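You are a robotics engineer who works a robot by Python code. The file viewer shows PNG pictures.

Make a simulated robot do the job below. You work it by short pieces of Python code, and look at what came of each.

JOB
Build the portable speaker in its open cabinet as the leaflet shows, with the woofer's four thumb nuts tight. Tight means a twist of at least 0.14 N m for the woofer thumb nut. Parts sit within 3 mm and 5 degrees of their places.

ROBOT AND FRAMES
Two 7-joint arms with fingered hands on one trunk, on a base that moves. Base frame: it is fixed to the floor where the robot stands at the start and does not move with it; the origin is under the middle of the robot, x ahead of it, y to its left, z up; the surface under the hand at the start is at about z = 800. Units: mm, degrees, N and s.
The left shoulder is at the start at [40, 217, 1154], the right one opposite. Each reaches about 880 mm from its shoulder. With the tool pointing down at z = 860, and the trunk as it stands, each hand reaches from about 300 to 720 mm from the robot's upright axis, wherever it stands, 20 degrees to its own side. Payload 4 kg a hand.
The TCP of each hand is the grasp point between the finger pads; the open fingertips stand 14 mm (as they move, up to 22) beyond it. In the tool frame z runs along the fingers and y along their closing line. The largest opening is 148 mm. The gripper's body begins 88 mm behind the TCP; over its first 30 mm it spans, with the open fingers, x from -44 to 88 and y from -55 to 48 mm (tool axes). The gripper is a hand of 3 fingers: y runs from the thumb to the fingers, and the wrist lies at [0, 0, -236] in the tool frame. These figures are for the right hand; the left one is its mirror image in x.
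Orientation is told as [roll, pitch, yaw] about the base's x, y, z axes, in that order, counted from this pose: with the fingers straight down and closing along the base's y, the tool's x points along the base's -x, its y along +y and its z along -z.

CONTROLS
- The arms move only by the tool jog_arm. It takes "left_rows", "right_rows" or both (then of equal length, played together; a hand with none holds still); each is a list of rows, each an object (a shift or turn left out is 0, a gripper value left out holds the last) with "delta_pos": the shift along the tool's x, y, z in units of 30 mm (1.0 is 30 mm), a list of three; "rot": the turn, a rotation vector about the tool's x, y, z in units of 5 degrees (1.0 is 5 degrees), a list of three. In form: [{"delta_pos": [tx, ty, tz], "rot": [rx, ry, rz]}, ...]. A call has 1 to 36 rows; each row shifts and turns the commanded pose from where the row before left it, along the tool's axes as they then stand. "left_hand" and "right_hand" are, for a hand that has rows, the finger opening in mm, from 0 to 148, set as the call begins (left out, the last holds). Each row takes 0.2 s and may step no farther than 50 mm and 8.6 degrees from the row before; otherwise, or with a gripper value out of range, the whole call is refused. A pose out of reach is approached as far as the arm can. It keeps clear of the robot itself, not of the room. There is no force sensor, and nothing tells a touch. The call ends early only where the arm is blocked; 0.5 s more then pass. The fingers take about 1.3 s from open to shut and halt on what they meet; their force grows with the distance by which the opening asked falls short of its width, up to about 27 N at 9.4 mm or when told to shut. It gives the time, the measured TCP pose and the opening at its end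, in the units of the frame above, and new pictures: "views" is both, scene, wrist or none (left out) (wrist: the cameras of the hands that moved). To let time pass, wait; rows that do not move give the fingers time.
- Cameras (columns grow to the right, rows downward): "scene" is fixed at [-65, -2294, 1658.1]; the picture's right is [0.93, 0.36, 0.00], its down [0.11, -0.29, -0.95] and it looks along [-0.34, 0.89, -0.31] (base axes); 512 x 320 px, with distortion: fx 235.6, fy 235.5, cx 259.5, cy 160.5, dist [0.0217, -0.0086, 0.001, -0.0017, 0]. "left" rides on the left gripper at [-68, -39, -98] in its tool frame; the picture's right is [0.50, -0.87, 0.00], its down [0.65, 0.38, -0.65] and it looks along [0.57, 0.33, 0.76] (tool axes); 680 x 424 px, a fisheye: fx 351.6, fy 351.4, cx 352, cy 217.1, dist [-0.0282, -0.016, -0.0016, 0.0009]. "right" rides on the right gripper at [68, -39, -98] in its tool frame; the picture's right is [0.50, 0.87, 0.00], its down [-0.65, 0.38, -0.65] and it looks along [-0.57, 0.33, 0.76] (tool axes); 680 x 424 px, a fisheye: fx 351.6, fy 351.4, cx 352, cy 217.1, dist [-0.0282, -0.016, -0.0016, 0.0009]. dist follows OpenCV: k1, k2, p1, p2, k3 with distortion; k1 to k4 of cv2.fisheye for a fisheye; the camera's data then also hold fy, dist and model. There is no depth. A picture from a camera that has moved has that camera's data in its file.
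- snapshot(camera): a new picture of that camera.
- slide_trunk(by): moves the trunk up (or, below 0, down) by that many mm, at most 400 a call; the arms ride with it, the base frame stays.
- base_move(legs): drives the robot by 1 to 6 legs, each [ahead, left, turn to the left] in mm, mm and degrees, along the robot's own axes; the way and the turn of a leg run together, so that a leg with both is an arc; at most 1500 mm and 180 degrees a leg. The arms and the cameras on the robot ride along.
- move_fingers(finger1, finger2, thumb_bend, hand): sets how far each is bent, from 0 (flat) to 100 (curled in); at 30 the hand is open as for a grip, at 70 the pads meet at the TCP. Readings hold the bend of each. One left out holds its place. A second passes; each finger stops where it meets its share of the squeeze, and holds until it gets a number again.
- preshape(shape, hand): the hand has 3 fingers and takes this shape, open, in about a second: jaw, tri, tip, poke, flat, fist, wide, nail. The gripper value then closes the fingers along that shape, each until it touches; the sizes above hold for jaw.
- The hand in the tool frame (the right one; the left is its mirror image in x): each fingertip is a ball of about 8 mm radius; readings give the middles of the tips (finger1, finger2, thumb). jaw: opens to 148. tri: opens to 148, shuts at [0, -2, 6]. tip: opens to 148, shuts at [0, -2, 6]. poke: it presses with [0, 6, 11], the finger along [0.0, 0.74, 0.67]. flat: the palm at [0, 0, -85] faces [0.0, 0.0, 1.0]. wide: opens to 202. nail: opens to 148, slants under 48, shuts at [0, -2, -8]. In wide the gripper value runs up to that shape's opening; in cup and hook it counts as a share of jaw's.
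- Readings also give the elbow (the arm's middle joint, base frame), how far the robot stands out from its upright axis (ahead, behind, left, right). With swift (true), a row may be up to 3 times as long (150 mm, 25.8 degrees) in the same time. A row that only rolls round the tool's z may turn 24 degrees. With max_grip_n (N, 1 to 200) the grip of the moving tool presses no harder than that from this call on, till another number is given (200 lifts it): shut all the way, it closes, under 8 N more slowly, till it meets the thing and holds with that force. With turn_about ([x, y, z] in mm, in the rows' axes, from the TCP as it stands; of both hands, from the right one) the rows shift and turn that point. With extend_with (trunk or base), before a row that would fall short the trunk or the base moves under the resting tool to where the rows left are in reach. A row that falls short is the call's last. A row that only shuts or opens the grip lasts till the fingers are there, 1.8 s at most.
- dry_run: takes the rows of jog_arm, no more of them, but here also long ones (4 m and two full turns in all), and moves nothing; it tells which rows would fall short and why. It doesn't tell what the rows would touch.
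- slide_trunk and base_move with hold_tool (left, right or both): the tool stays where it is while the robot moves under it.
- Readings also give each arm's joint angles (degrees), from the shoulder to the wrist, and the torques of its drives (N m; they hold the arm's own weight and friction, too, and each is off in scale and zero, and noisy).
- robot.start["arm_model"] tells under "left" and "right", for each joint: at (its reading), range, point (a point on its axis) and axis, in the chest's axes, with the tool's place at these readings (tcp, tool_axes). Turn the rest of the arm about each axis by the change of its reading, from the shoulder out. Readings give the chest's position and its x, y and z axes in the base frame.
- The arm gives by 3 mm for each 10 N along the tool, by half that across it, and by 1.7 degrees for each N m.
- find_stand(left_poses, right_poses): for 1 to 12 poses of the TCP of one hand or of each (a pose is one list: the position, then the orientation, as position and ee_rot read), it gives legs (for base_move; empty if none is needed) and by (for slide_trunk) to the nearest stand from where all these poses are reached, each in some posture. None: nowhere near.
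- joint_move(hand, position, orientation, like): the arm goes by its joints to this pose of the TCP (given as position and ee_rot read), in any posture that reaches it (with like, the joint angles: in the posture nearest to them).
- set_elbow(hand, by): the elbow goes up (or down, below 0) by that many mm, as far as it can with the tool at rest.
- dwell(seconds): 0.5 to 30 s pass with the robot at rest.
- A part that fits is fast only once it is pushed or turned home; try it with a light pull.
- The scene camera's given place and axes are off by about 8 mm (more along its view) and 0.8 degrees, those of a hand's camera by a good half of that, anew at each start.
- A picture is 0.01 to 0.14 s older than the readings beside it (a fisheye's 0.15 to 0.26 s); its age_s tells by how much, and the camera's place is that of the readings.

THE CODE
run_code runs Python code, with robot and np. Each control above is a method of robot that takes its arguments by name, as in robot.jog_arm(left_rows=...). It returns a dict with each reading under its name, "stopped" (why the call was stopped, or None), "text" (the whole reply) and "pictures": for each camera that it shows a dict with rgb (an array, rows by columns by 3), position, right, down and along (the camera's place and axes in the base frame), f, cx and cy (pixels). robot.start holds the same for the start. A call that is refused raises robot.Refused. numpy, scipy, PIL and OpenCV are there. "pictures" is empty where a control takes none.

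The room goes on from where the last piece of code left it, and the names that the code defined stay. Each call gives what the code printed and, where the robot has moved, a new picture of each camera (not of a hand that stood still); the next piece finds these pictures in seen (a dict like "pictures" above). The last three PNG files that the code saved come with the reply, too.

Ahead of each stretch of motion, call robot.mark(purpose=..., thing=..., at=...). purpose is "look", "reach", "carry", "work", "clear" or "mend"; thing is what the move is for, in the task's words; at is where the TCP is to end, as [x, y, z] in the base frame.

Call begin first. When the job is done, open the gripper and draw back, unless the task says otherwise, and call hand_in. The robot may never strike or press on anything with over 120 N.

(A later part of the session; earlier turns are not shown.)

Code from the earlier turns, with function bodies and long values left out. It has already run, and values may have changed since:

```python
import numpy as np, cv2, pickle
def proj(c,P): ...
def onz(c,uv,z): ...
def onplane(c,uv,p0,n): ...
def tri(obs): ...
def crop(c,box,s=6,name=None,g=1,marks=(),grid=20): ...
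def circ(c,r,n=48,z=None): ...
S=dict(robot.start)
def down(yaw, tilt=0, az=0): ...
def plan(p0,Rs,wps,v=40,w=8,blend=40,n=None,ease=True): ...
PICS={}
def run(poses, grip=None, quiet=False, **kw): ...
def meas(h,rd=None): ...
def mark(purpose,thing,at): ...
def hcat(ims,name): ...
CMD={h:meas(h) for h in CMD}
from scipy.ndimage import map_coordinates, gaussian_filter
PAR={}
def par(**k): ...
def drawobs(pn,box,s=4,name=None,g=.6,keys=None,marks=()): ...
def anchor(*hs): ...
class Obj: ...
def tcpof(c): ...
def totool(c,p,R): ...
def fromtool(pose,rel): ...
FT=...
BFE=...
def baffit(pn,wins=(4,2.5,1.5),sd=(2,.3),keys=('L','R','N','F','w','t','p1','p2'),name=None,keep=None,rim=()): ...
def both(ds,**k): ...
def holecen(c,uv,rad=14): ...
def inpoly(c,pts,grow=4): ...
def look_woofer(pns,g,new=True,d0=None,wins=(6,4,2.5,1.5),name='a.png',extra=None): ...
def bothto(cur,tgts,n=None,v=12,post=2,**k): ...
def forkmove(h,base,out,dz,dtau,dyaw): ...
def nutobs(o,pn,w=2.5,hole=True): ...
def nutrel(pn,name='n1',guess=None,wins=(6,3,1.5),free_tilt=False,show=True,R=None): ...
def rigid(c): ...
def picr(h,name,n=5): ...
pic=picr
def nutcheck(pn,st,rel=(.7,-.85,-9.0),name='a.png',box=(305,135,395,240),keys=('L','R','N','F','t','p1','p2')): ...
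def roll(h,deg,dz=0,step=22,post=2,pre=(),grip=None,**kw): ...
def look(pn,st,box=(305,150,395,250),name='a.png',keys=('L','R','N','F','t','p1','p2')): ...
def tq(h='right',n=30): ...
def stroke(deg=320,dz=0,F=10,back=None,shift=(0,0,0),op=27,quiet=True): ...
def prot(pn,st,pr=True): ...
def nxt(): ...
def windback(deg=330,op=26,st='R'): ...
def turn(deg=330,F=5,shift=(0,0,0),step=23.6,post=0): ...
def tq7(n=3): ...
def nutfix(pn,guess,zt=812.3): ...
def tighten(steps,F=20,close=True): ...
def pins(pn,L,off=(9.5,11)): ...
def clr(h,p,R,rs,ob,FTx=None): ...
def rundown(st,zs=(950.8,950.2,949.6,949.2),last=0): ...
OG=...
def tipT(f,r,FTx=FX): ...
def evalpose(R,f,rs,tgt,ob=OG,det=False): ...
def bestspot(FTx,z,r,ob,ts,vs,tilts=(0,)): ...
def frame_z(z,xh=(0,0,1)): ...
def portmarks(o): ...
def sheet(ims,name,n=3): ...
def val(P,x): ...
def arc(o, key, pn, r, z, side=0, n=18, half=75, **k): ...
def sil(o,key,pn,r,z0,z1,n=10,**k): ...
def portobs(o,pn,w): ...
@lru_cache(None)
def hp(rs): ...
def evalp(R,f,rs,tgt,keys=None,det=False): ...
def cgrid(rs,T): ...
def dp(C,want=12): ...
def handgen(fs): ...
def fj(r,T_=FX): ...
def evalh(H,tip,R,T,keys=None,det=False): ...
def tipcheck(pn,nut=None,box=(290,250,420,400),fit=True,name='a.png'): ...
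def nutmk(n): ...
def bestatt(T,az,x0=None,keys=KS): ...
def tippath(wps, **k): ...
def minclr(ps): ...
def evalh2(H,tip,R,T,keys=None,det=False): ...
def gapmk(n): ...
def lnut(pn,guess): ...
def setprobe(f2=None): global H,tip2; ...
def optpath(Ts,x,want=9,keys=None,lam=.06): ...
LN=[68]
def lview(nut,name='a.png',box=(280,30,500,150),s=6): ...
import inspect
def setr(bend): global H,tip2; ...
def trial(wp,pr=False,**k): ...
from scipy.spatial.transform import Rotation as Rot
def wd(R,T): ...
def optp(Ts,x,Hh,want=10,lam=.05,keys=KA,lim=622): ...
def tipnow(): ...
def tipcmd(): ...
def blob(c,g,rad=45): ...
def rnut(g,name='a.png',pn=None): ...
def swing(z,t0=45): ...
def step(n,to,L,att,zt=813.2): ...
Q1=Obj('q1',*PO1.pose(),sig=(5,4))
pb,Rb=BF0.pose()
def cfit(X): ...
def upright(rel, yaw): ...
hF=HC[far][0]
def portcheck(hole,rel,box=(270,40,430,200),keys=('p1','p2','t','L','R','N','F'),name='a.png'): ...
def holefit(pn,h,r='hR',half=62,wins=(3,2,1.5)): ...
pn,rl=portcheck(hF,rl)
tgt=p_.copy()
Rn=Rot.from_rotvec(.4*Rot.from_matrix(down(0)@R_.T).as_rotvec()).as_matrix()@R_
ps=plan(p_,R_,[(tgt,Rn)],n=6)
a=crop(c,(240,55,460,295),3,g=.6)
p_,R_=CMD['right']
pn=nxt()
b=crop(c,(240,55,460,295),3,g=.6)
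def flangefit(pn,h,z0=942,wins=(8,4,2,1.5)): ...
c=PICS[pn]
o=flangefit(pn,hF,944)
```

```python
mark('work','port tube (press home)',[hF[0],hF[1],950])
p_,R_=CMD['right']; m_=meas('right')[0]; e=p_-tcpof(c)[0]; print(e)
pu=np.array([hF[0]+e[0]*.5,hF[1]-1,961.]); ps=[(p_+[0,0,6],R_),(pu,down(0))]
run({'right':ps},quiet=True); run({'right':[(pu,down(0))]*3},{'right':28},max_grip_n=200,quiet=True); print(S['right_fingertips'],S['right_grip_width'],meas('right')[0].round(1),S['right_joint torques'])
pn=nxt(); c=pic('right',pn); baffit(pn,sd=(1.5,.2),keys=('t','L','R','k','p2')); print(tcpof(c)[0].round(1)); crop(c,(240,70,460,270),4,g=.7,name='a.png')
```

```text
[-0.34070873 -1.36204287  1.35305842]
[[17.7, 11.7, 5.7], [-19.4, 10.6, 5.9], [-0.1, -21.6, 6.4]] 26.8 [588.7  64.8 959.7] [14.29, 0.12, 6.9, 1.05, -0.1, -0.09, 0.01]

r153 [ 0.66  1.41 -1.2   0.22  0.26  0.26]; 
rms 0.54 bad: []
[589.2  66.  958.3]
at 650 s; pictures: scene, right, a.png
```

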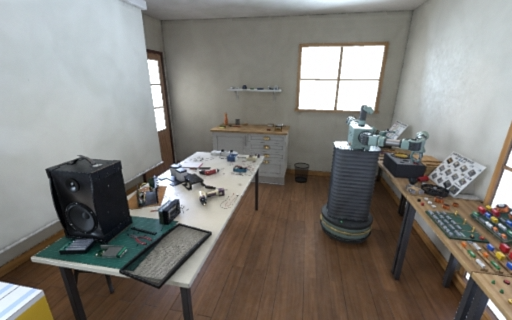

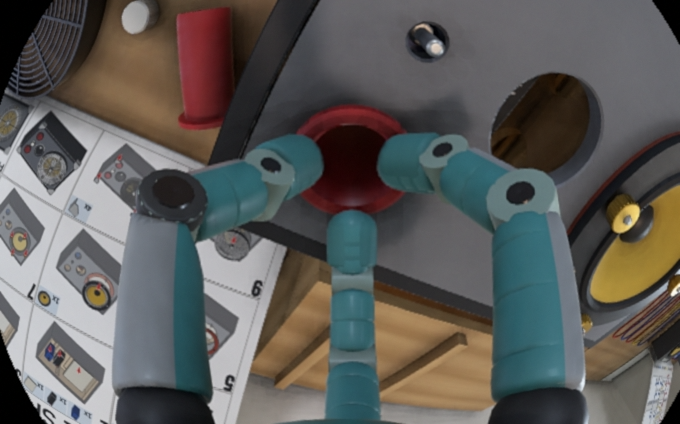

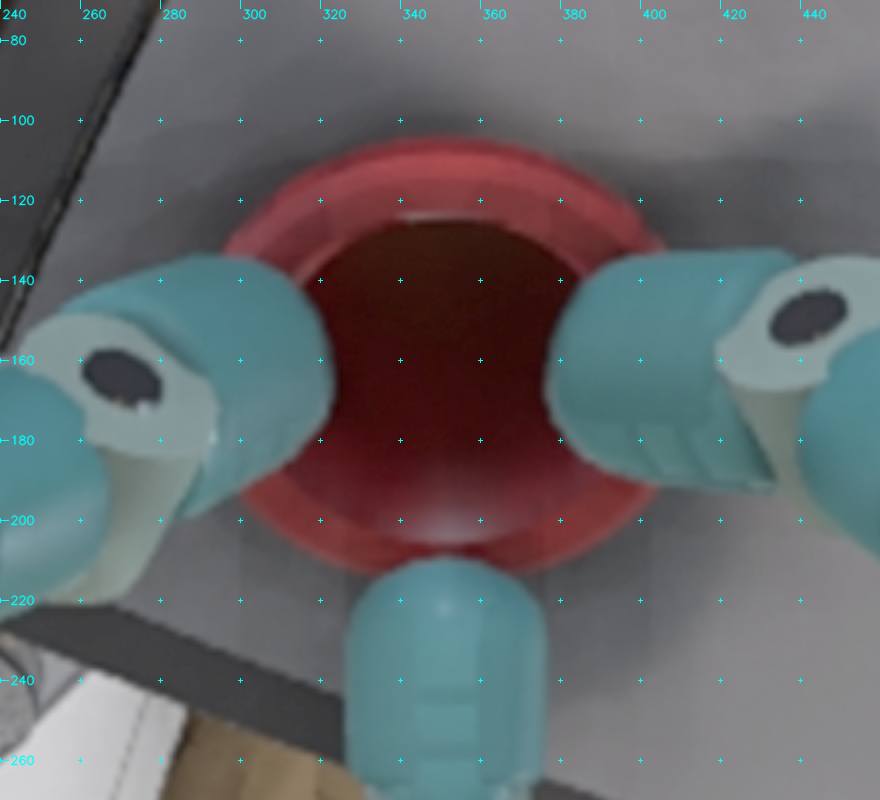

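```python
def press(dzs,box=(280,85,420,165),s=6,name='a.png',shift=(0,0)):
    p_,R_=CMD['right']; ims=[]
    for dz in dzs:
        p1=p_+[shift[0],shift[1],-dz]; pc=CMD['right'][0]; n_=max(2,int(np.ceil(abs(p1[2]-pc[2])/3)))
        r=run({'right':[(pc+(p1-pc)*(i+1)/n_,R_) for i in range(n_)]+[(p1,R_)]},quiet=True)
        pn=nxt(); c=pic('right',pn); print(pn,'cmd',p1.round(1),'tcp',meas('right')[0].round(1),'tq',S['right_joint torques'][:4],S['right_fingertips'],r['stopped'])
        ims.append(crop(c,box,s,g=.7,grid=20))
    if len(ims)>1: sheet(ims,name,2)
    else: crop(c,box,s,g=.7,name=name)
    return pn
pn=press([13],shift=(-.6,-.5))
```

```text
r154 cmd [587.1  63.2 948. ] tcp [588.4  65.4 954.1] tq [9.49, -0.65, 3.25, 0.22] [[19.1, 9.8, 5.5], [-19.0, 10.3, 4.9], [0.0, -23.5, 5.8]] None
at 651 s; pictures: scene, right, a.png
```

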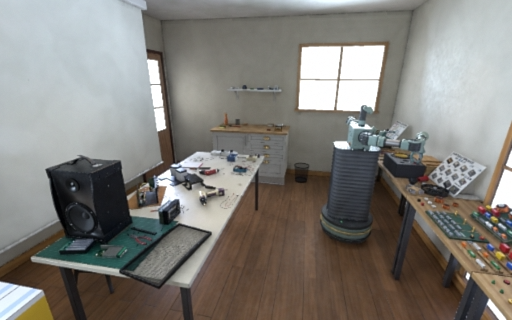

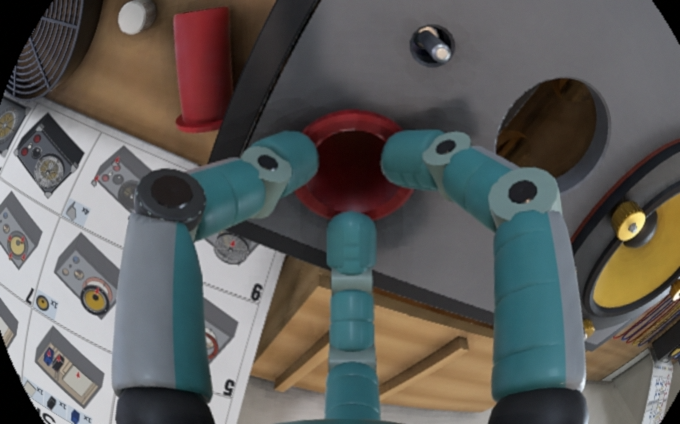

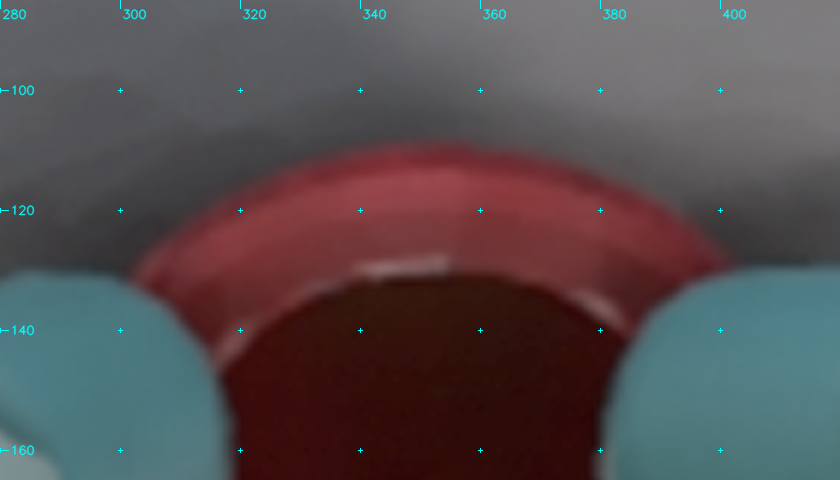

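```python
pn=press([6,12])
```

```text
r155 cmd [587.1  63.2 942. ] tcp [588.7  60.1 949.4] tq [7.05, -5.32, 2.78, 2.2] [[10.1, 6.0, 1.8], [-9.1, 5.1, 1.1], [0.1, -18.0, 3.0]] None
r156 cmd [587.1  63.2 936. ] tcp [589.4  64.4 951.7] tq [0.06, -3.76, -1.42, 1.14] [[15.9, 8.5, 4.4], [-16.6, 8.9, 4.7], [-0.1, -21.5, 4.6]] None
at 654 s; pictures: scene, a.png
```

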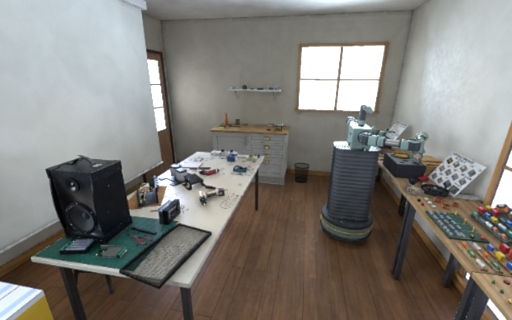

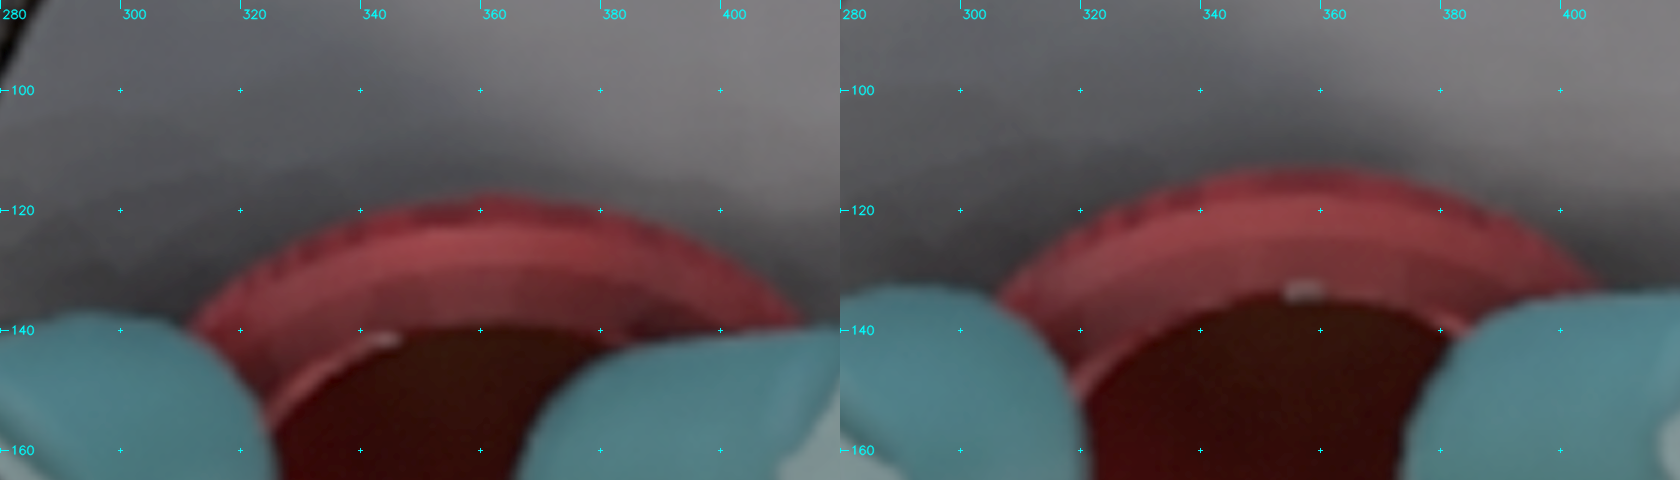

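```python
def flz(pn,h,keys=('t','L','R','k','p2'),half=35,z0=937):
    c=PICS[pn]; baffit(pn,sd=(1.5,.3),keys=keys)
    cam=c['position']; dd=np.r_[(cam-h)[:2],0]; dd/=np.linalg.norm(dd); a0=np.arctan2(dd[1],dd[0]); out=[]
    im=gaussian_filter(c['rgb'].astype(float),(.5,.5,0)); red=im[...,0]-im[...,1]
    for a in a0+np.radians(np.linspace(-half,half,7)):
        zs=np.arange(926,948,.1); P=np.array([[h[0]+25.8*np.cos(a),h[1]+25.8*np.sin(a),z] for z in zs]); uv=np.array(proj(c,P)).reshape(-1,2)
        v=map_coordinates(red,[uv[:,1],uv[:,0]],order=1); hi=np.percentile(v,80); i=np.argmax(v>(v[0]+hi)*.42); out.append(zs[i])
    return np.round(out,1)
for k_ in('r152','r153','r154','r155','r156'): print(k_,flz(k_,hF),tcpof(PICS[k_])[0].round(1))
```

```text
r152 [-0.87 -0.34  0.06  0.17  0.07  0.36]; 
rms 0.27 bad: []
r152 [936.3 937.  936.8 936.9 937.2 937.5 938.7] [587.6  65.9 950.5]

r153 [ 0.8   1.36 -1.2   0.37  0.42  0.4 ]; 
rms 0.53 bad: []
r153 [939.2 939.3 939.9 940.  940.3 940.6 940.6] [589.4  65.9 958.3]

r154 [-0.99  0.29 -0.09  0.05 -0.45  0.23]; 
rms 0.45 bad: []
r154 [932.4 934.4 935.2 935.7 936.6 937.7 938.4] [587.4  65.3 953.8]

r155 [-0.19  0.61  1.41  0.3   0.09  0.04]; 
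rms 0.42 bad: []
r155 [933.3 934.2 935.  934.7 935.2 935.4 935.1] [587.9  60.  950.2]

r156 [ 0.14  0.47 -1.19  0.38  0.31  0.41]; 
rms 0.5 bad: []
r156 [935.9 937.1 937.3 937.7 937.9 938.2 938.5] [589.3  63.4 950.6]
at 654 s; pictures: none, as the robot has not moved
```

```python
P1=Q1.pose(); f=lambda r,z:Q1.f(circ([0,0,z],r))(PAR)
ims=[]
for k_ in('r123','r121'):
    c=PICS[k_]; u=np.ravel(proj(c,P1[0])); x0,y0=int(u[0]-48),int(min(u[1]-48,328)); ims.append(crop(c,(x0,y0,x0+96,y0+96),8,g=.6,marks=[P1[0]+P1[1]@np.array([25.8*np.cos(a),25.8*np.sin(a),z]) for a in(0,np.pi) for z in(0,-3,-6)]))
hcat(ims,'a.png')
k='l%d'%LN[0]; LN[0]+=1; cl=pic('left',k); u=np.ravel(proj(cl,hF)); crop(cl,(int(u[0]-40),int(u[1]-40),int(u[0]+50),int(u[1]+40)),10,g=.7,name='b.png')
```

```text
at 654 s; pictures: a.png, b.png
```

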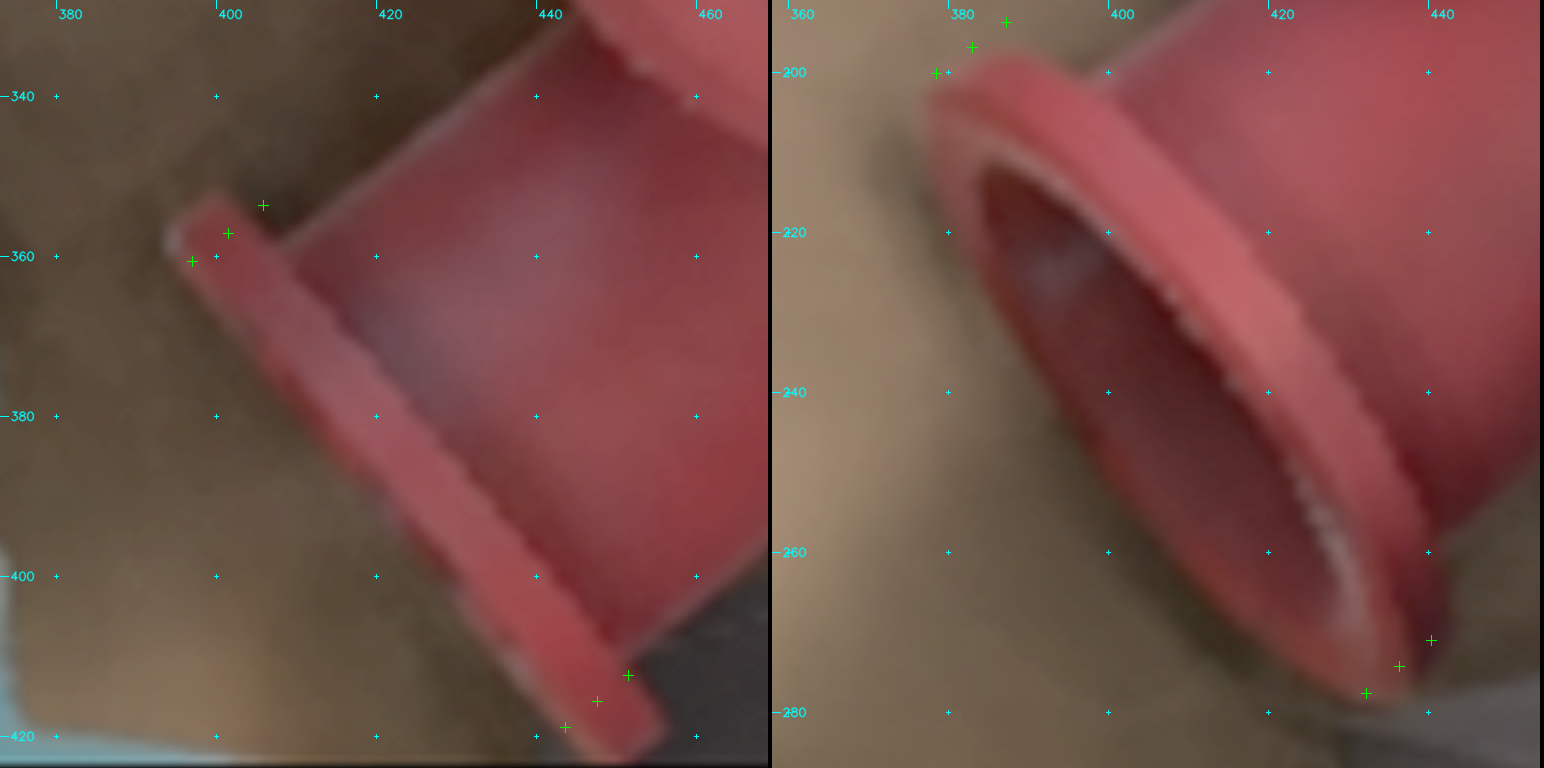

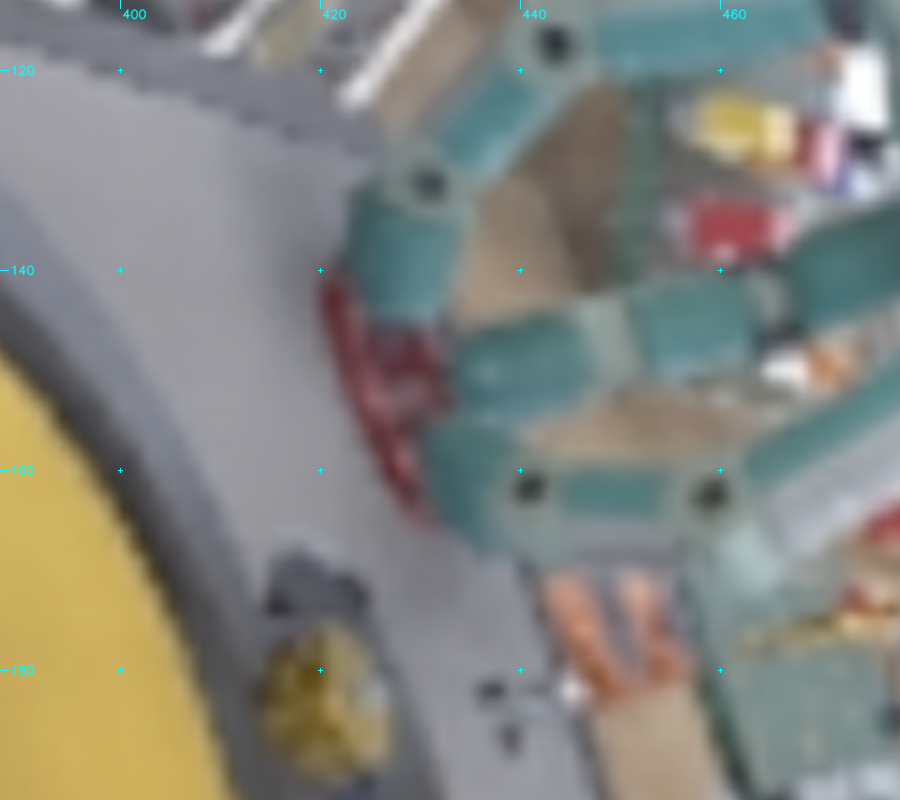

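```python
pn=press([6],name='b.png')
p_,R_=CMD['right']; pu=np.array([587.2,64.2,960.])
mark('clear','port tube',pu)
ps=plan(p_,R_,[(pu,R_)],n=4); run({'right':ps},quiet=True); run({'right':[(pu,R_)]*3},{'right':74},quiet=True)
pn=nxt(); c=pic('right',pn); print(flz(pn,hF),tcpof(c)[0].round(1),c['tcp'][0].round(1))
o=flangefit(pn,hF,940); print(o.pose()[0].round(2),o.pose()[1][:,2].round(3))
drawobs(pn,(260,80,440,240),6,g=.7,marks=[circ(hF,25.8)],name='a.png')
```

```text
r157 cmd [587.1  63.2 930. ] tcp [589.5  64.2 952.1] tq [-5.49, -5.22, -5.03, 2.31] [[15.9, 8.5, 4.4], [-15.4, 10.3, 5.2], [0.7, -21.2, 6.3]] None

r158 [-1.11  0.25 -0.45  0.17 -0.38  0.25]; 
rms 0.4 bad: []
[934.4 934.6 935.6 935.7 936.7 938.  939.3] [586.8  66.6 959.5] [587.9  66.3 959.9]
[587.47  66.17 940.05] [0.025 0.01  1.   ]
at 658 s; pictures: scene, right, b.png, a.png
```

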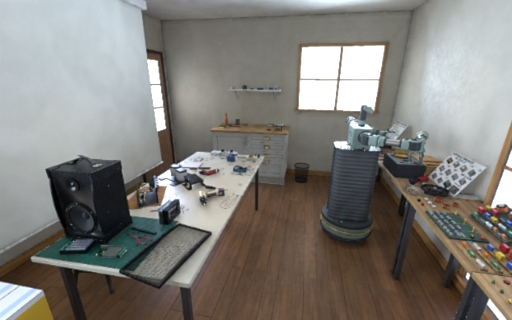

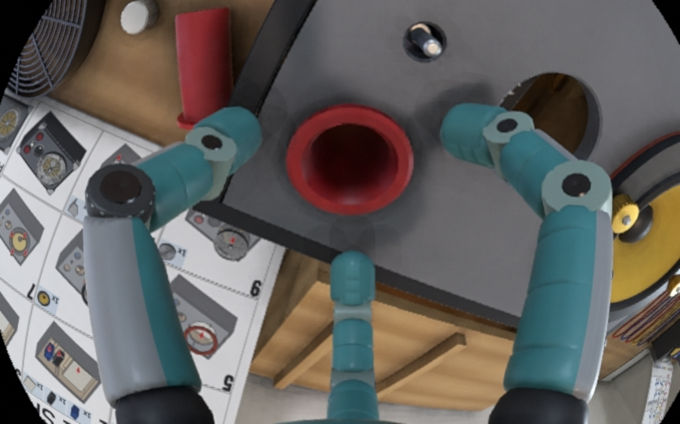

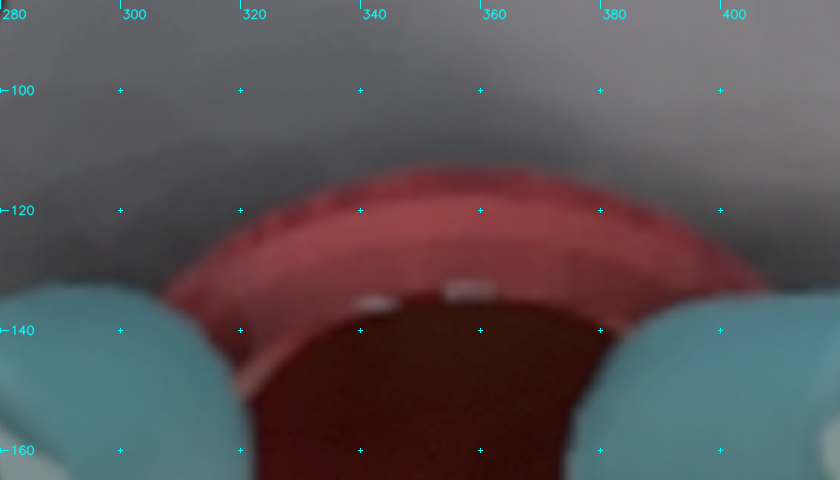

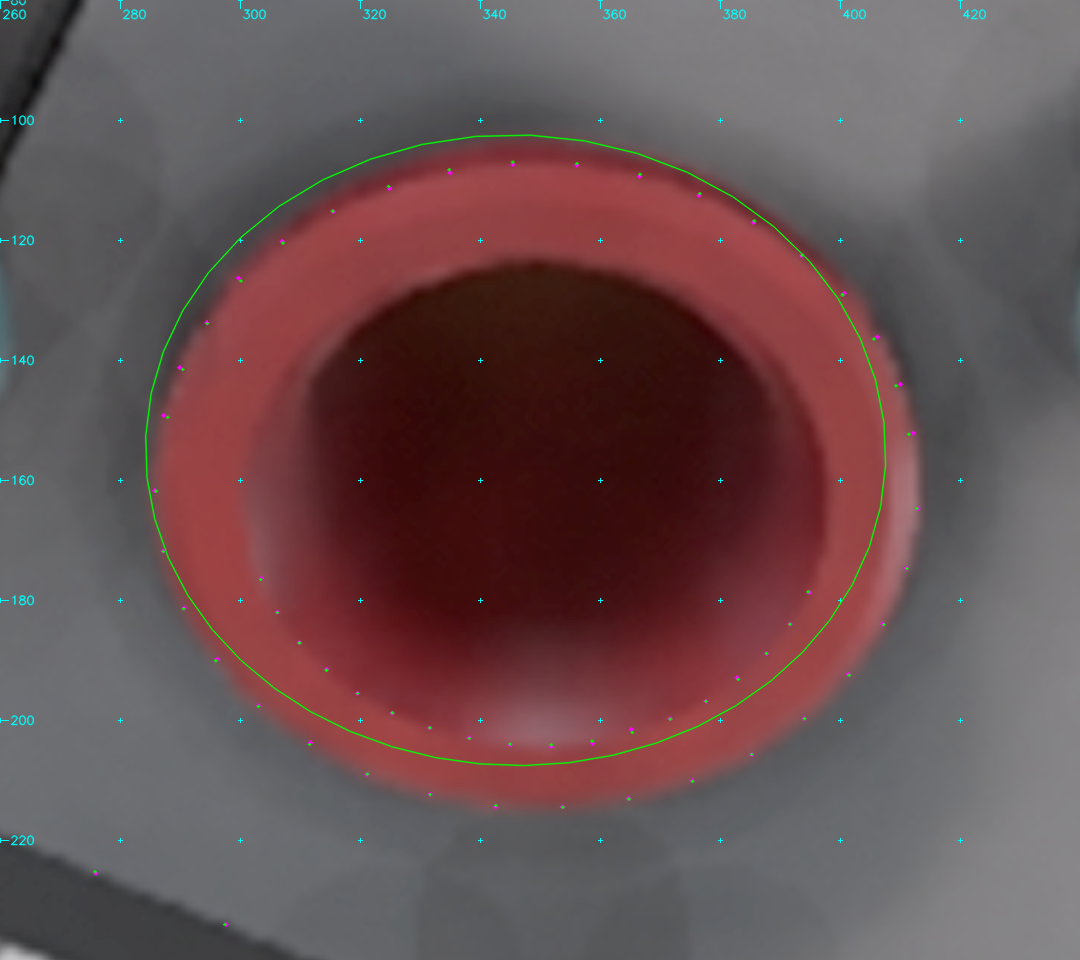

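```python
ims=[]
for k_,P in(('r152',[529.7,64.8,943]),('r158',[529.7,64.8,943]),('r149',[529.7,64.8,943]),('r131',[529.7,64.8,943]),('r127',[610,-112,811]),('r126',[610,-112,811]),('r125',[610,-112,811]),('r146',[610,-112,811])):
    c=PICS[k_]; u=np.ravel(proj(c,np.array(P,float))); w_=26 if P[2]>900 else 44; x0,y0=int(u[0]-w_),int(max(0,u[1]-w_)); ims.append(crop(c,(x0,y0,x0+2*w_,y0+2*w_),200/w_,g=.7,grid=100))
sheet(ims,'a.png',4)
ims=[crop(PICS['r125'],(140,20,270,400),3,g=.8,grid=1000)]
hcat(ims,'b.png')
```

```text
at 658 s; pictures: a.png, b.png
```

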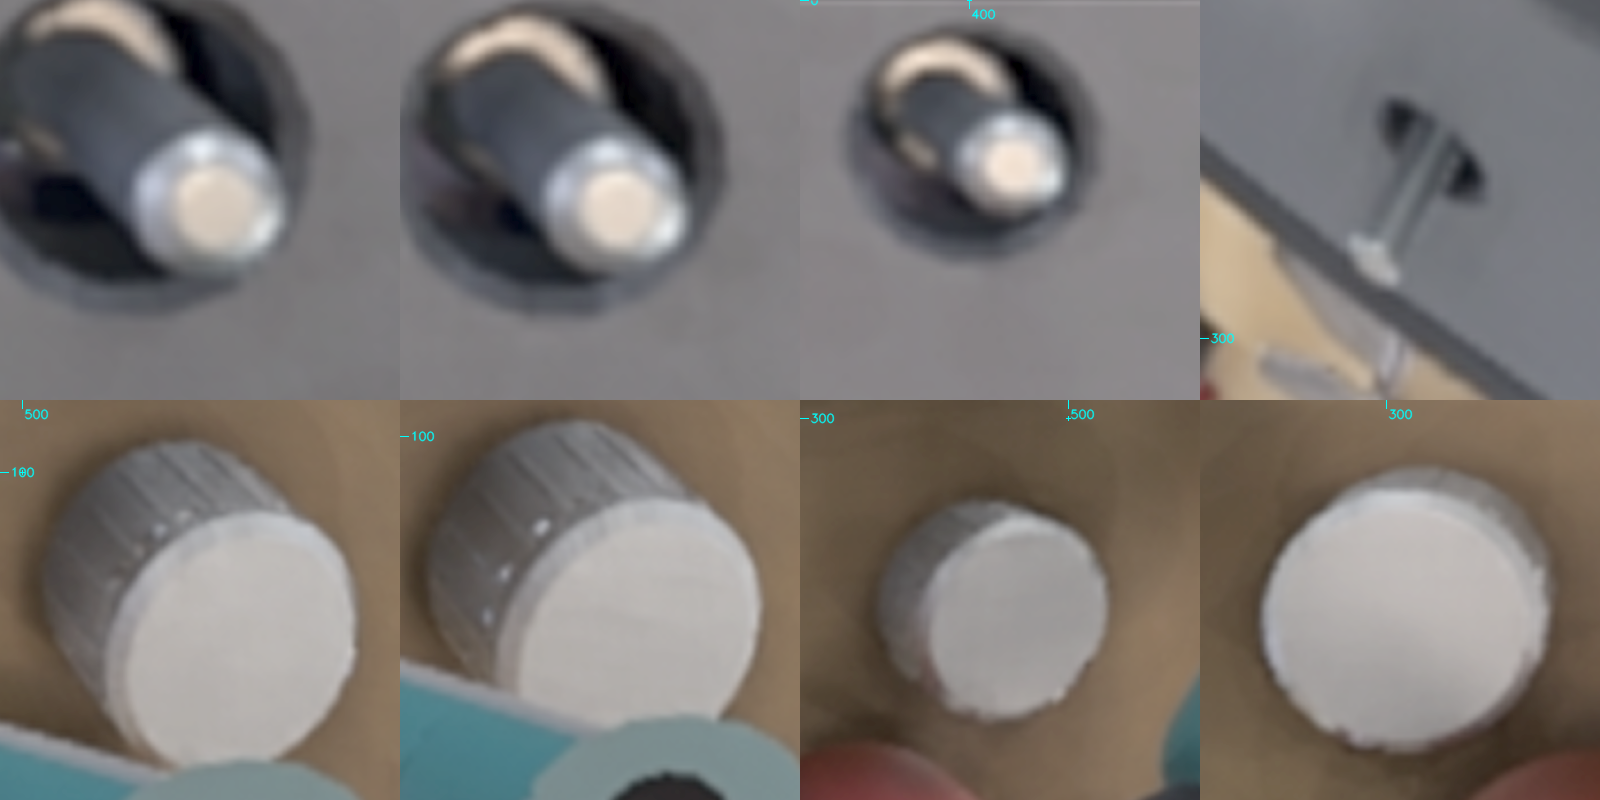

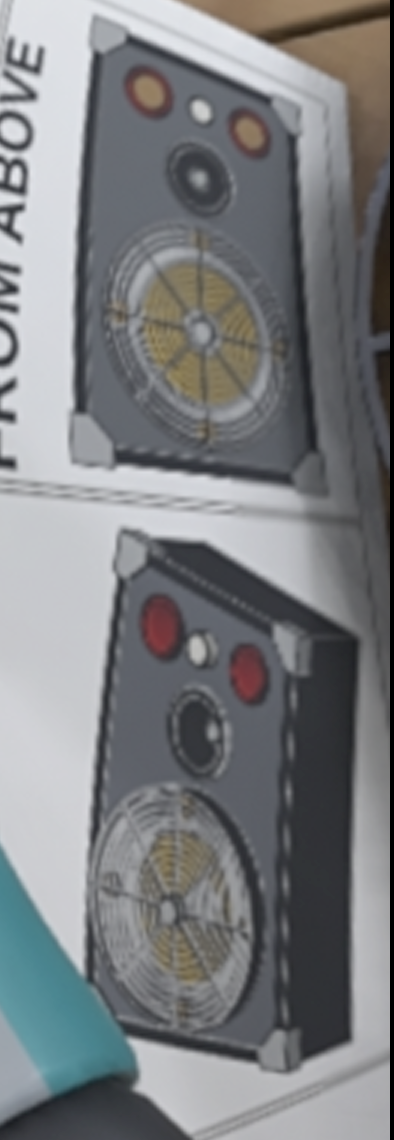

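```python
par(kRt=(11.5,2),kRb=(12.5,2),kH=(15,4))
def knobobs(o,pn,w):
    k=dict(win=w,thr=2)
    arc(o,'tf',pn,'kRt',0,-1,half=70,**k); arc(o,'bn',pn,'kRb',lambda P:-P['kH'],1,half=65,**k)
KN=Obj('kb',[610,-112,817.5],np.eye(3),sig=(5,.01))
for w_ in(6,4,2,1.5):
    for k_ in('r125','r124','r146','r145','r147'): knobobs(KN,k_,w_)
    for k_ in('r126','r127'): arc(KN,'bn',k_,'kRb',lambda P:-P['kH'],1,half=65,win=w_,thr=2)
    KN.fit(extra=('kRt','kRb','kH'))
print(KN.pose()[0].round(1),[round(PAR[k_],2) for k_ in('kRt','kRb','kH')])
mk=[KN.f(circ([0,0,0],PAR['kRt']))(PAR),KN.f(circ([0,0,-PAR['kH']],PAR['kRb']))(PAR)]
ims=[]
for k_ in('r127','r126','r125','r146'):
    c=PICS[k_]; u=np.ravel(proj(c,np.array([610,-112,811.]))); w_=44; x0,y0=int(u[0]-w_),int(max(0,u[1]-w_)); ims.append(crop(c,(x0,y0,x0+2*w_,y0+2*w_),200/w_,g=.7,grid=100,marks=mk))
hk=cfit(pb+BFE['k'](PAR)@Rb.T); print(hk)
for k_ in('r149','r131','r129'): baffit(k_,sd=(1.5,.2),keys=('t','L','R','k','p2'),wins=(3,1.5))
for k_ in('r152','r158','r149','r131'):
    c=PICS[k_]; u=np.ravel(proj(c,np.array([529.7,64.8,943]))); w_=26; x0,y0=int(u[0]-w_),int(max(0,u[1]-w_)); ims.append(crop(c,(x0,y0,x0+2*w_,y0+2*w_),200/w_,g=.7,grid=10,marks=[circ(hk[0],hk[1]),circ(hk[0]+[0,0,15],1.8)]))
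sheet(ims,'a.png',4)
```

```text
[ 611.  -112.1  820.7] [np.float64(12.77), np.float64(12.88), np.float64(19.24)]
(array([529.62895399,  64.85580703, 934.8       ]), np.float64(6.362541267073353))

r149 [-0.15 -0.28 -0.51  0.11  0.23  0.25]; 
rms 0.52 bad: []

r131 [-0.24 -0.18  0.63  0.04 -0.06  0.17]; 
rms 0.48 bad: []

r129 [-0.29 -0.25  0.26 -0.04 -0.04  0.06]; 
rms 0.52 bad: []
at 658 s; pictures: a.png
```

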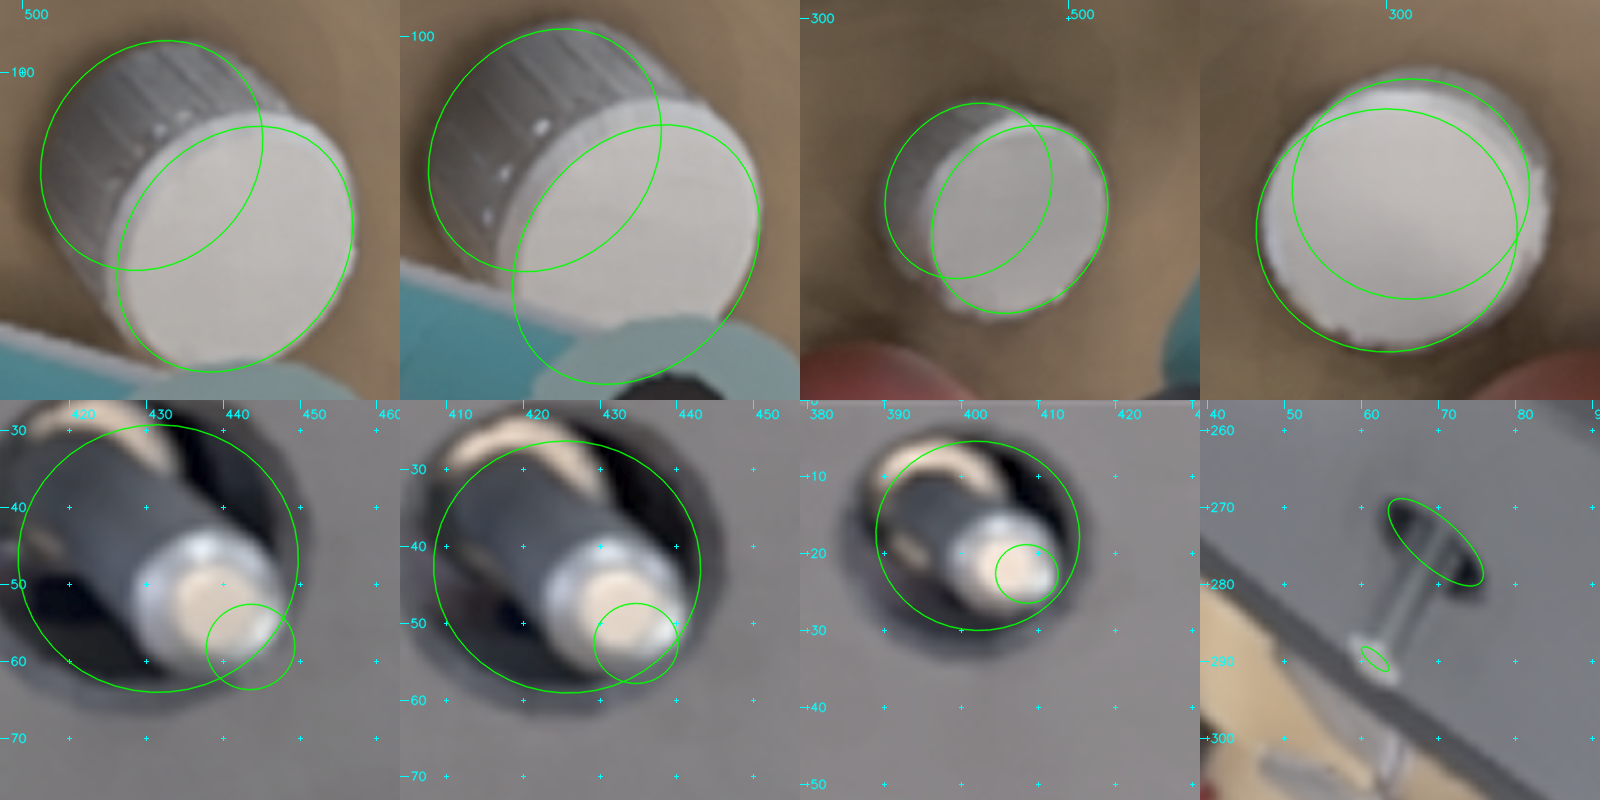

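```python
for k_ in('r149','r152','r158'): baffit(k_,sd=(1.5,.15),keys=('t','L','R','F','p2'),wins=(3,1.5))
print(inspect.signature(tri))
try: print(tri([(PICS[k_],u) for k_,u in(('r152',(438.8,52.6)),('r158',(432.3,48.5)),('r149',(406.3,21.8)),('r131',(61.8,290)))]))
except Exception as e: print(e)
for k_,u in(('r152',(438.8,52.6)),('r158',(432.3,48.5)),('r149',(406.3,21.8)),('r131',(61.8,290))): print(k_,onz(PICS[k_],u,949.5).round(1))
OG.pop('p2');OG.pop('p2f')
ob={k_:OG[k_] for k_ in('leaf','p1','p1f','grille','cab','tweeter')}
for y in(0,20,35,50,70): print(y,clr('right',[611,-112,820],down(y),(32,)*3,ob)[:3])
```

```text
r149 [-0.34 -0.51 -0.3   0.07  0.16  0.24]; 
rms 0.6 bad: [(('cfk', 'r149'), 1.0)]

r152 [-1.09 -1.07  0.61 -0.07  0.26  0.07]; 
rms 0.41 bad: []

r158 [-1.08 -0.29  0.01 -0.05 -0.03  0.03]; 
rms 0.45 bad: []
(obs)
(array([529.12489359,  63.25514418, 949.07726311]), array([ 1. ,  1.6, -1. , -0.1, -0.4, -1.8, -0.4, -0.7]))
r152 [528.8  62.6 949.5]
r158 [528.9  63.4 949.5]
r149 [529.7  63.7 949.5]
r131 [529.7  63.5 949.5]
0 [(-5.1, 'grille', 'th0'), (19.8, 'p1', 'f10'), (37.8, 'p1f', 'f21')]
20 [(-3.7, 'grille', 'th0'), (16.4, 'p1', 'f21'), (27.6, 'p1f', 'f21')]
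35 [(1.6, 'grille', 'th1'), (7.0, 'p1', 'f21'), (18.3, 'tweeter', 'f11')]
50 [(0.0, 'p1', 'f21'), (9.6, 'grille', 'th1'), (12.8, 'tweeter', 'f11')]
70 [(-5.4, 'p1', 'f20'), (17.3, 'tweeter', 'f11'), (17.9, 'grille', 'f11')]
at 658 s; pictures: none, as the robot has not moved
```

```python
SHF=np.array([529.3,63.4,949.3])
for y in(38,42,46,50): print(y,clr('right',[611,-112,820],down(y),(27,)*3,ob)[:3])
print(FT, OG['p1'](np.array([[587.7,-53.5,823],[570,-63,823],[600,-75,823],[587.7,-53.5,850]])),OG['grille'](np.array([[625.7,-150,820],[625.7,-160,840]])))
```

```text
38 [(5.3, 'grille', 'th1'), (7.8, 'p1', 'f21'), (19.6, 'tweeter', 'f11')]
42 [(6.0, 'p1', 'f21'), (7.1, 'grille', 'th1'), (17.9, 'tweeter', 'f11')]
46 [(4.3, 'p1', 'f21'), (9.2, 'grille', 'th1'), (16.8, 'tweeter', 'f11')]
50 [(2.8, 'p1', 'f21'), (11.5, 'grille', 'th1'), (16.1, 'tweeter', 'f11')]
[[  2.    5.   15.  -14.   38.  -37. ]
 [ 10.    6.5  22.  -11.   43.  -37. ]
 [ 30.    6.   41.  -12.   59.  -39. ]
 [ 43.5   6.   52.  -12.   66.  -43. ]
 [ 49.    5.5  54.  -13.   67.  -45. ]
 [ 65.    6.   67.  -13.   69.  -45. ]
 [ 82.    6.   81.  -13.   69.  -44. ]
 [101.   -5.   96.  -23.   78.  -51. ]
 [110.6 -12.  104.  -30.   82.5 -55.5]] [ 0.33713967 20.3198521   3.43513123 11.37508755] [ 7.5 10. ]
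at 658 s; pictures: none, as the robot has not moved
```

```python
mark('reach','knob',[611,-112,820])
anchor('right'); p_,R_=CMD['right']
wps=[(np.array([596,-5,972.]),down(10)),(np.array([609,-105,915.]),down(35)),(np.array([611,-112,843.]),down(41))]
ps=plan(p_,R_,wps,v=28,w=6,blend=35)
print([clr('right',p,R,(28,)*3,ob)[0] for p,R in ps])
r=run({'right':ps+[ps[-1]]*2},{'right':39})
pn=nxt(); c=pic('right',pn)
par(kRt=(12.5,1.5),kRb=(13.6,1.5),kH=(17.5,1.5))
def knobobs(o,pn,w,top=True):
    k=dict(win=w,thr=2)
    if top: arc(o,'tf',pn,'kRt',0,-1,half=80,**k)
    arc(o,'bn',pn,'kRb',lambda P:-P['kH'],1,half=65,**k)
KN=Obj('kc',[611,-112,820.5],np.eye(3),sig=(5,.01)); par(kc_z=(820.5,1))
for w_ in(8,4,2,1.5): knobobs(KN,pn,w_); KN.fit(extra=('kRt','kRb','kH') if w_<3 else ())
print(KN.pose()[0].round(1),[round(PAR[k_],2) for k_ in('kRt','kRb','kH')],totool(c,*KN.pose())[0].round(1),tcpof(c)[0].round(1))
drawobs(pn,(290,90,410,210),7,g=.8,name='a.png')
```

```text
[(12.5, 'cab', 'f20'), (15.7, 'cab', 'f20'), (18.7, 'cab', 'f20'), (16.1, 'cab', 'f20'), (19.2, 'cab', 'f20'), (30.3, 'cab', 'f20'), (40.7, 'cab', 'f21'), (46.6, 'cab', 'f21'), (50.3, 'p1', 'f20'), (32.0, 'p1', 'f20'), (20.6, 'p1', 'f20'), (16.8, 'grille', 'th0')]
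right [ 610.8 -112.6  843.8] [ 0.  -0.3 40.7] err [-0.2 -0.6  0.8] [ 0.2 -0.2 -0.3] w 37.9 bend [59.0, 59.0, 60.0] tips [[24.4, 14.6, 6.2], [-23.7, 14.4, 6.0], [0.3, -28.4, 6.6]] 
  q [83.1, 50.7, -92.5, 87.5, -124.0, 97.9, 56.3] tq [13.33, 0.82, 7.02, 0.89, -0.14, -0.14, 0.04]
clock 661.6 chest [  82.4  227.  1152.2]
[ 611.3 -112.7  820.5] [np.float64(13.58), np.float64(13.45), np.float64(16.48)] [ 0.3  1.2 23. ] [ 612.2 -113.5  843.5]
at 662 s; pictures: scene, right, a.png
```

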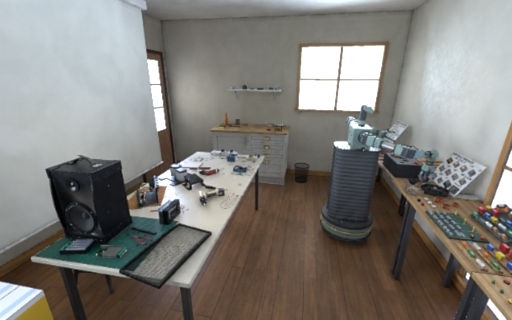

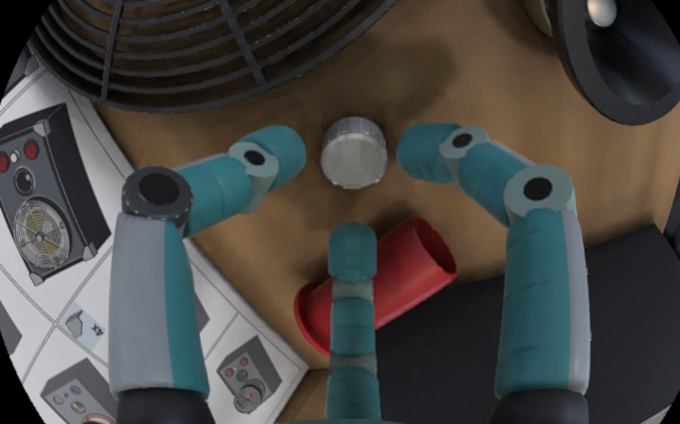

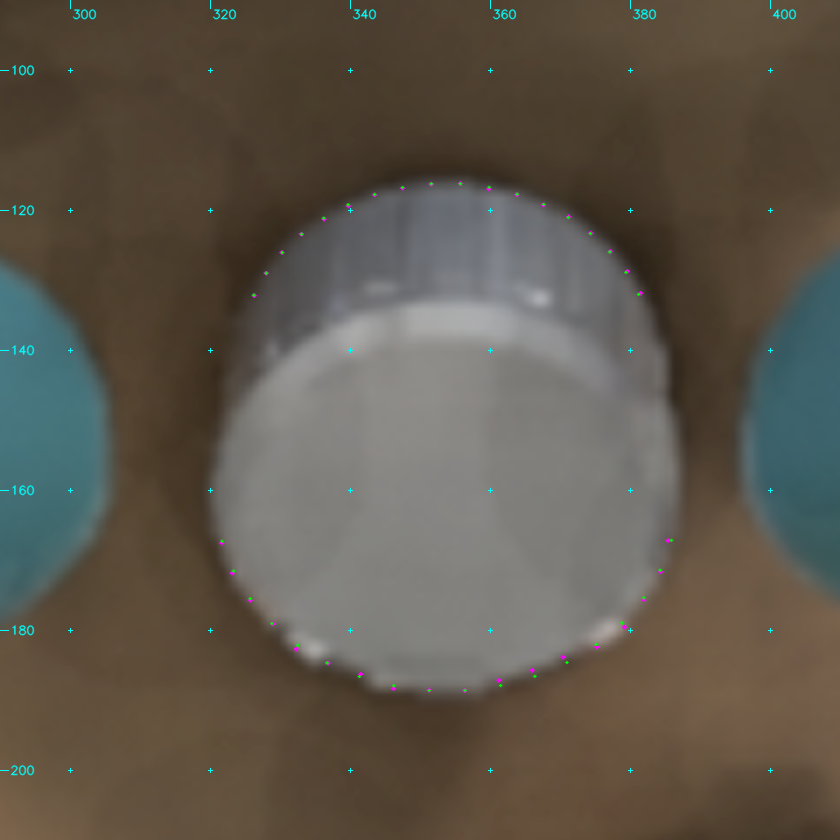

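```python
p_,R_=CMD['right']; tgt=p_+[-.9,.7,0]; tgt[2]=818.8
ps=plan(p_,R_,[(tgt,R_)],n=4); run({'right':ps+[ps[-1]]},quiet=True); print(meas('right')[0].round(1))
r=run({'right':[CMD['right']]},{'right':0},max_grip_n=8,quiet=True); print(S['right_grip_width'],S['right_fingertips'],meas('right')[0].round(1)); zg=meas('right')[0][2]
mark('carry','knob',[SHF[0],SHF[1],952])
p_,R_=CMD['right']; ps=plan(p_,R_,[(p_+[0,0,45],R_)],n=4); run({'right':ps+[ps[-1]]},quiet=True); print(S['right_grip_width'],S['right_fingertips'])
pn=nxt(); c=pic('right',pn); p_,R_=tcpof(c)
def knobrel(pn,g,wins=(6,3,1.5),sig=(2,3)):
    c=PICS[pn]; o=Obj('k_'+pn,*fromtool(tcpof(c),g),sig=sig)
    for w_ in wins:
        k=dict(win=w_,thr=2); arc(o,'tf',pn,'kRt',0,-1,half=80,**k); arc(o,'bn',pn,'kRb',lambda P:-P['kH'],1,half=35,**k); o.fit()
    return totool(c,*o.pose())
relK=knobrel(pn,(np.array([0,-.3,zg-820.5]),down(41).T)); print(relK[0].round(1),relK[1][:,2].round(3))
drawobs(pn,(290,120,410,240),7,g=.8,name='a.png')
```

```text
[ 610.1 -111.   818. ]
24.1 [[16.7, 10.1, 5.4], [-17.0, 9.3, 6.5], [-0.3, -18.9, 5.6]] [ 610.  -111.2  817.7]
24.1 [[17.6, 10.1, 5.8], [-17.0, 9.3, 6.5], [-0.1, -19.7, 5.5]]
[ 1.8  0.  -2.7] [-0.01   0.001 -1.   ]
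at 665 s; pictures: scene, right, a.png
```

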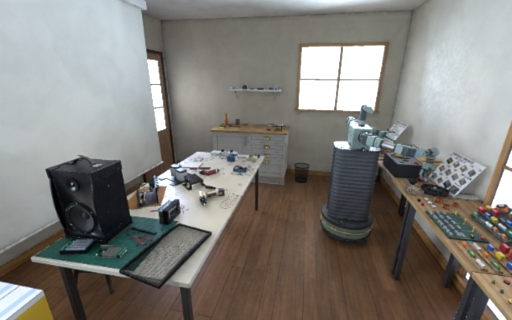

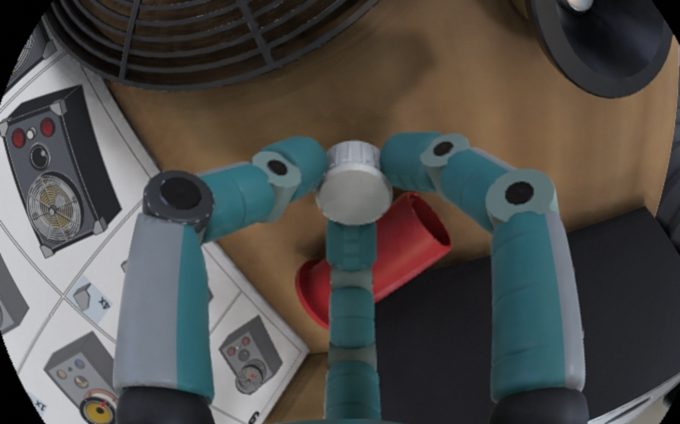

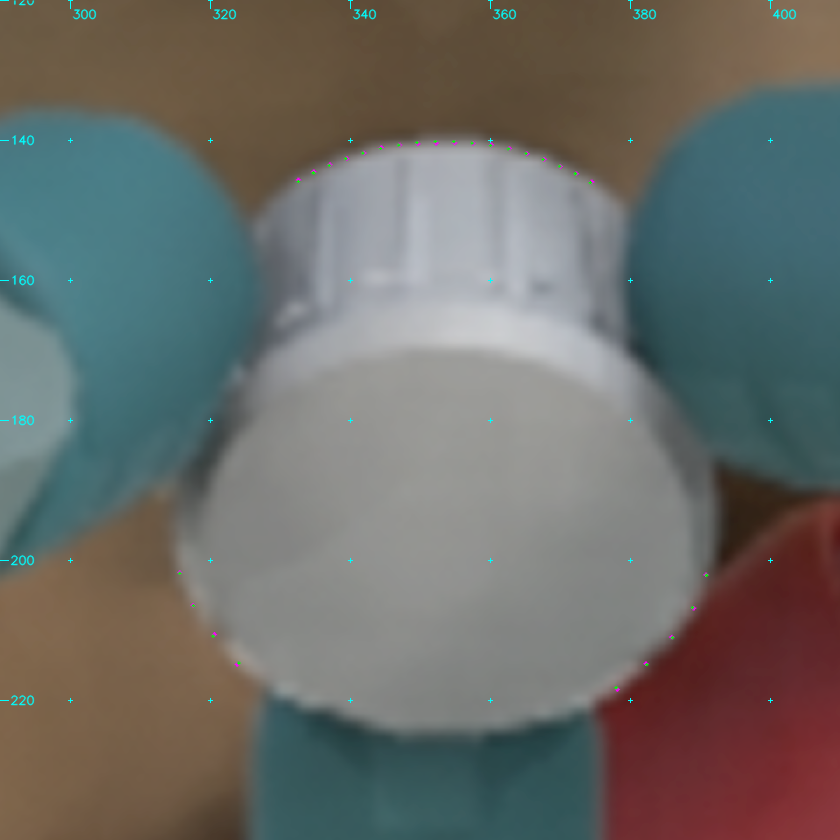

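```python
RK=np.array([1.2,.35,-1.9]); Rk=down(41); off=Rk@RK
anchor('right'); p_,R_=CMD['right']; pt=np.array([SHF[0]-off[0],SHF[1]-off[1],993.])
wps=[(np.array([590,-85,965.]),Rk),(np.array([pt[0]+8,pt[1]-25,1002.]),Rk),(pt,Rk)]
ps=plan(p_,R_,wps,v=30,w=6,blend=35); print([clr('right',p,R,(20,)*3,ob)[0] for p,R in ps])
r=run({'right':ps+[ps[-1]]*2})
pn=nxt(); c=pic('right',pn); baffit(pn,sd=(1.5,.15),keys=('t','L','R','N','F','p2'),wins=(3,1.5)); print(tcpof(c)[0].round(1))
crop(c,(310,80,390,160),10,g=.8,marks=[circ(hk[0],7.5),circ(SHF,1.6)],name='a.png')
```

```text
[(32.8, 'p1', 'f20'), (44.7, 'p1', 'f20'), (51.4, 'cab', 'f21'), (57.5, 'cab', 'f21'), (59.7, 'cab', 'f21'), (51.7, 'cab', 'f20'), (39.2, 'cab', 'f20'), (37.9, 'cab', 'f20'), (45.5, 'cab', 'f10'), (49.8, 'cab', 'f10'), (46.9, 'cab', 'f10'), (43.9, 'cab', 'f10')]
right [529.3  63.9 996.4] [ 0.   0.2 41.2] err [-1.2  0.   3.4] [-0.1  0.2  0.2] w 24.0 bend [63.0, 64.0, 64.0] tips [[17.6, 10.1, 5.8], [-16.3, 10.4, 5.9], [-0.1, -19.7, 5.5]] 
  q [97.8, 37.8, -85.3, 111.0, -121.2, 119.2, 82.0] tq [12.78, -0.97, 6.95, 0.22, -0.14, -0.19, -0.04]
clock 668.4 chest [  83.7  228.3 1153.4]

r161 [-0.34 -1.21  0.52  0.04  0.12  0.09]; 
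rms 0.53 bad: [(('cfN', 'r161'), 0.8)]
[529.4  62.4 997.1]
at 668 s; pictures: scene, right, a.png
```

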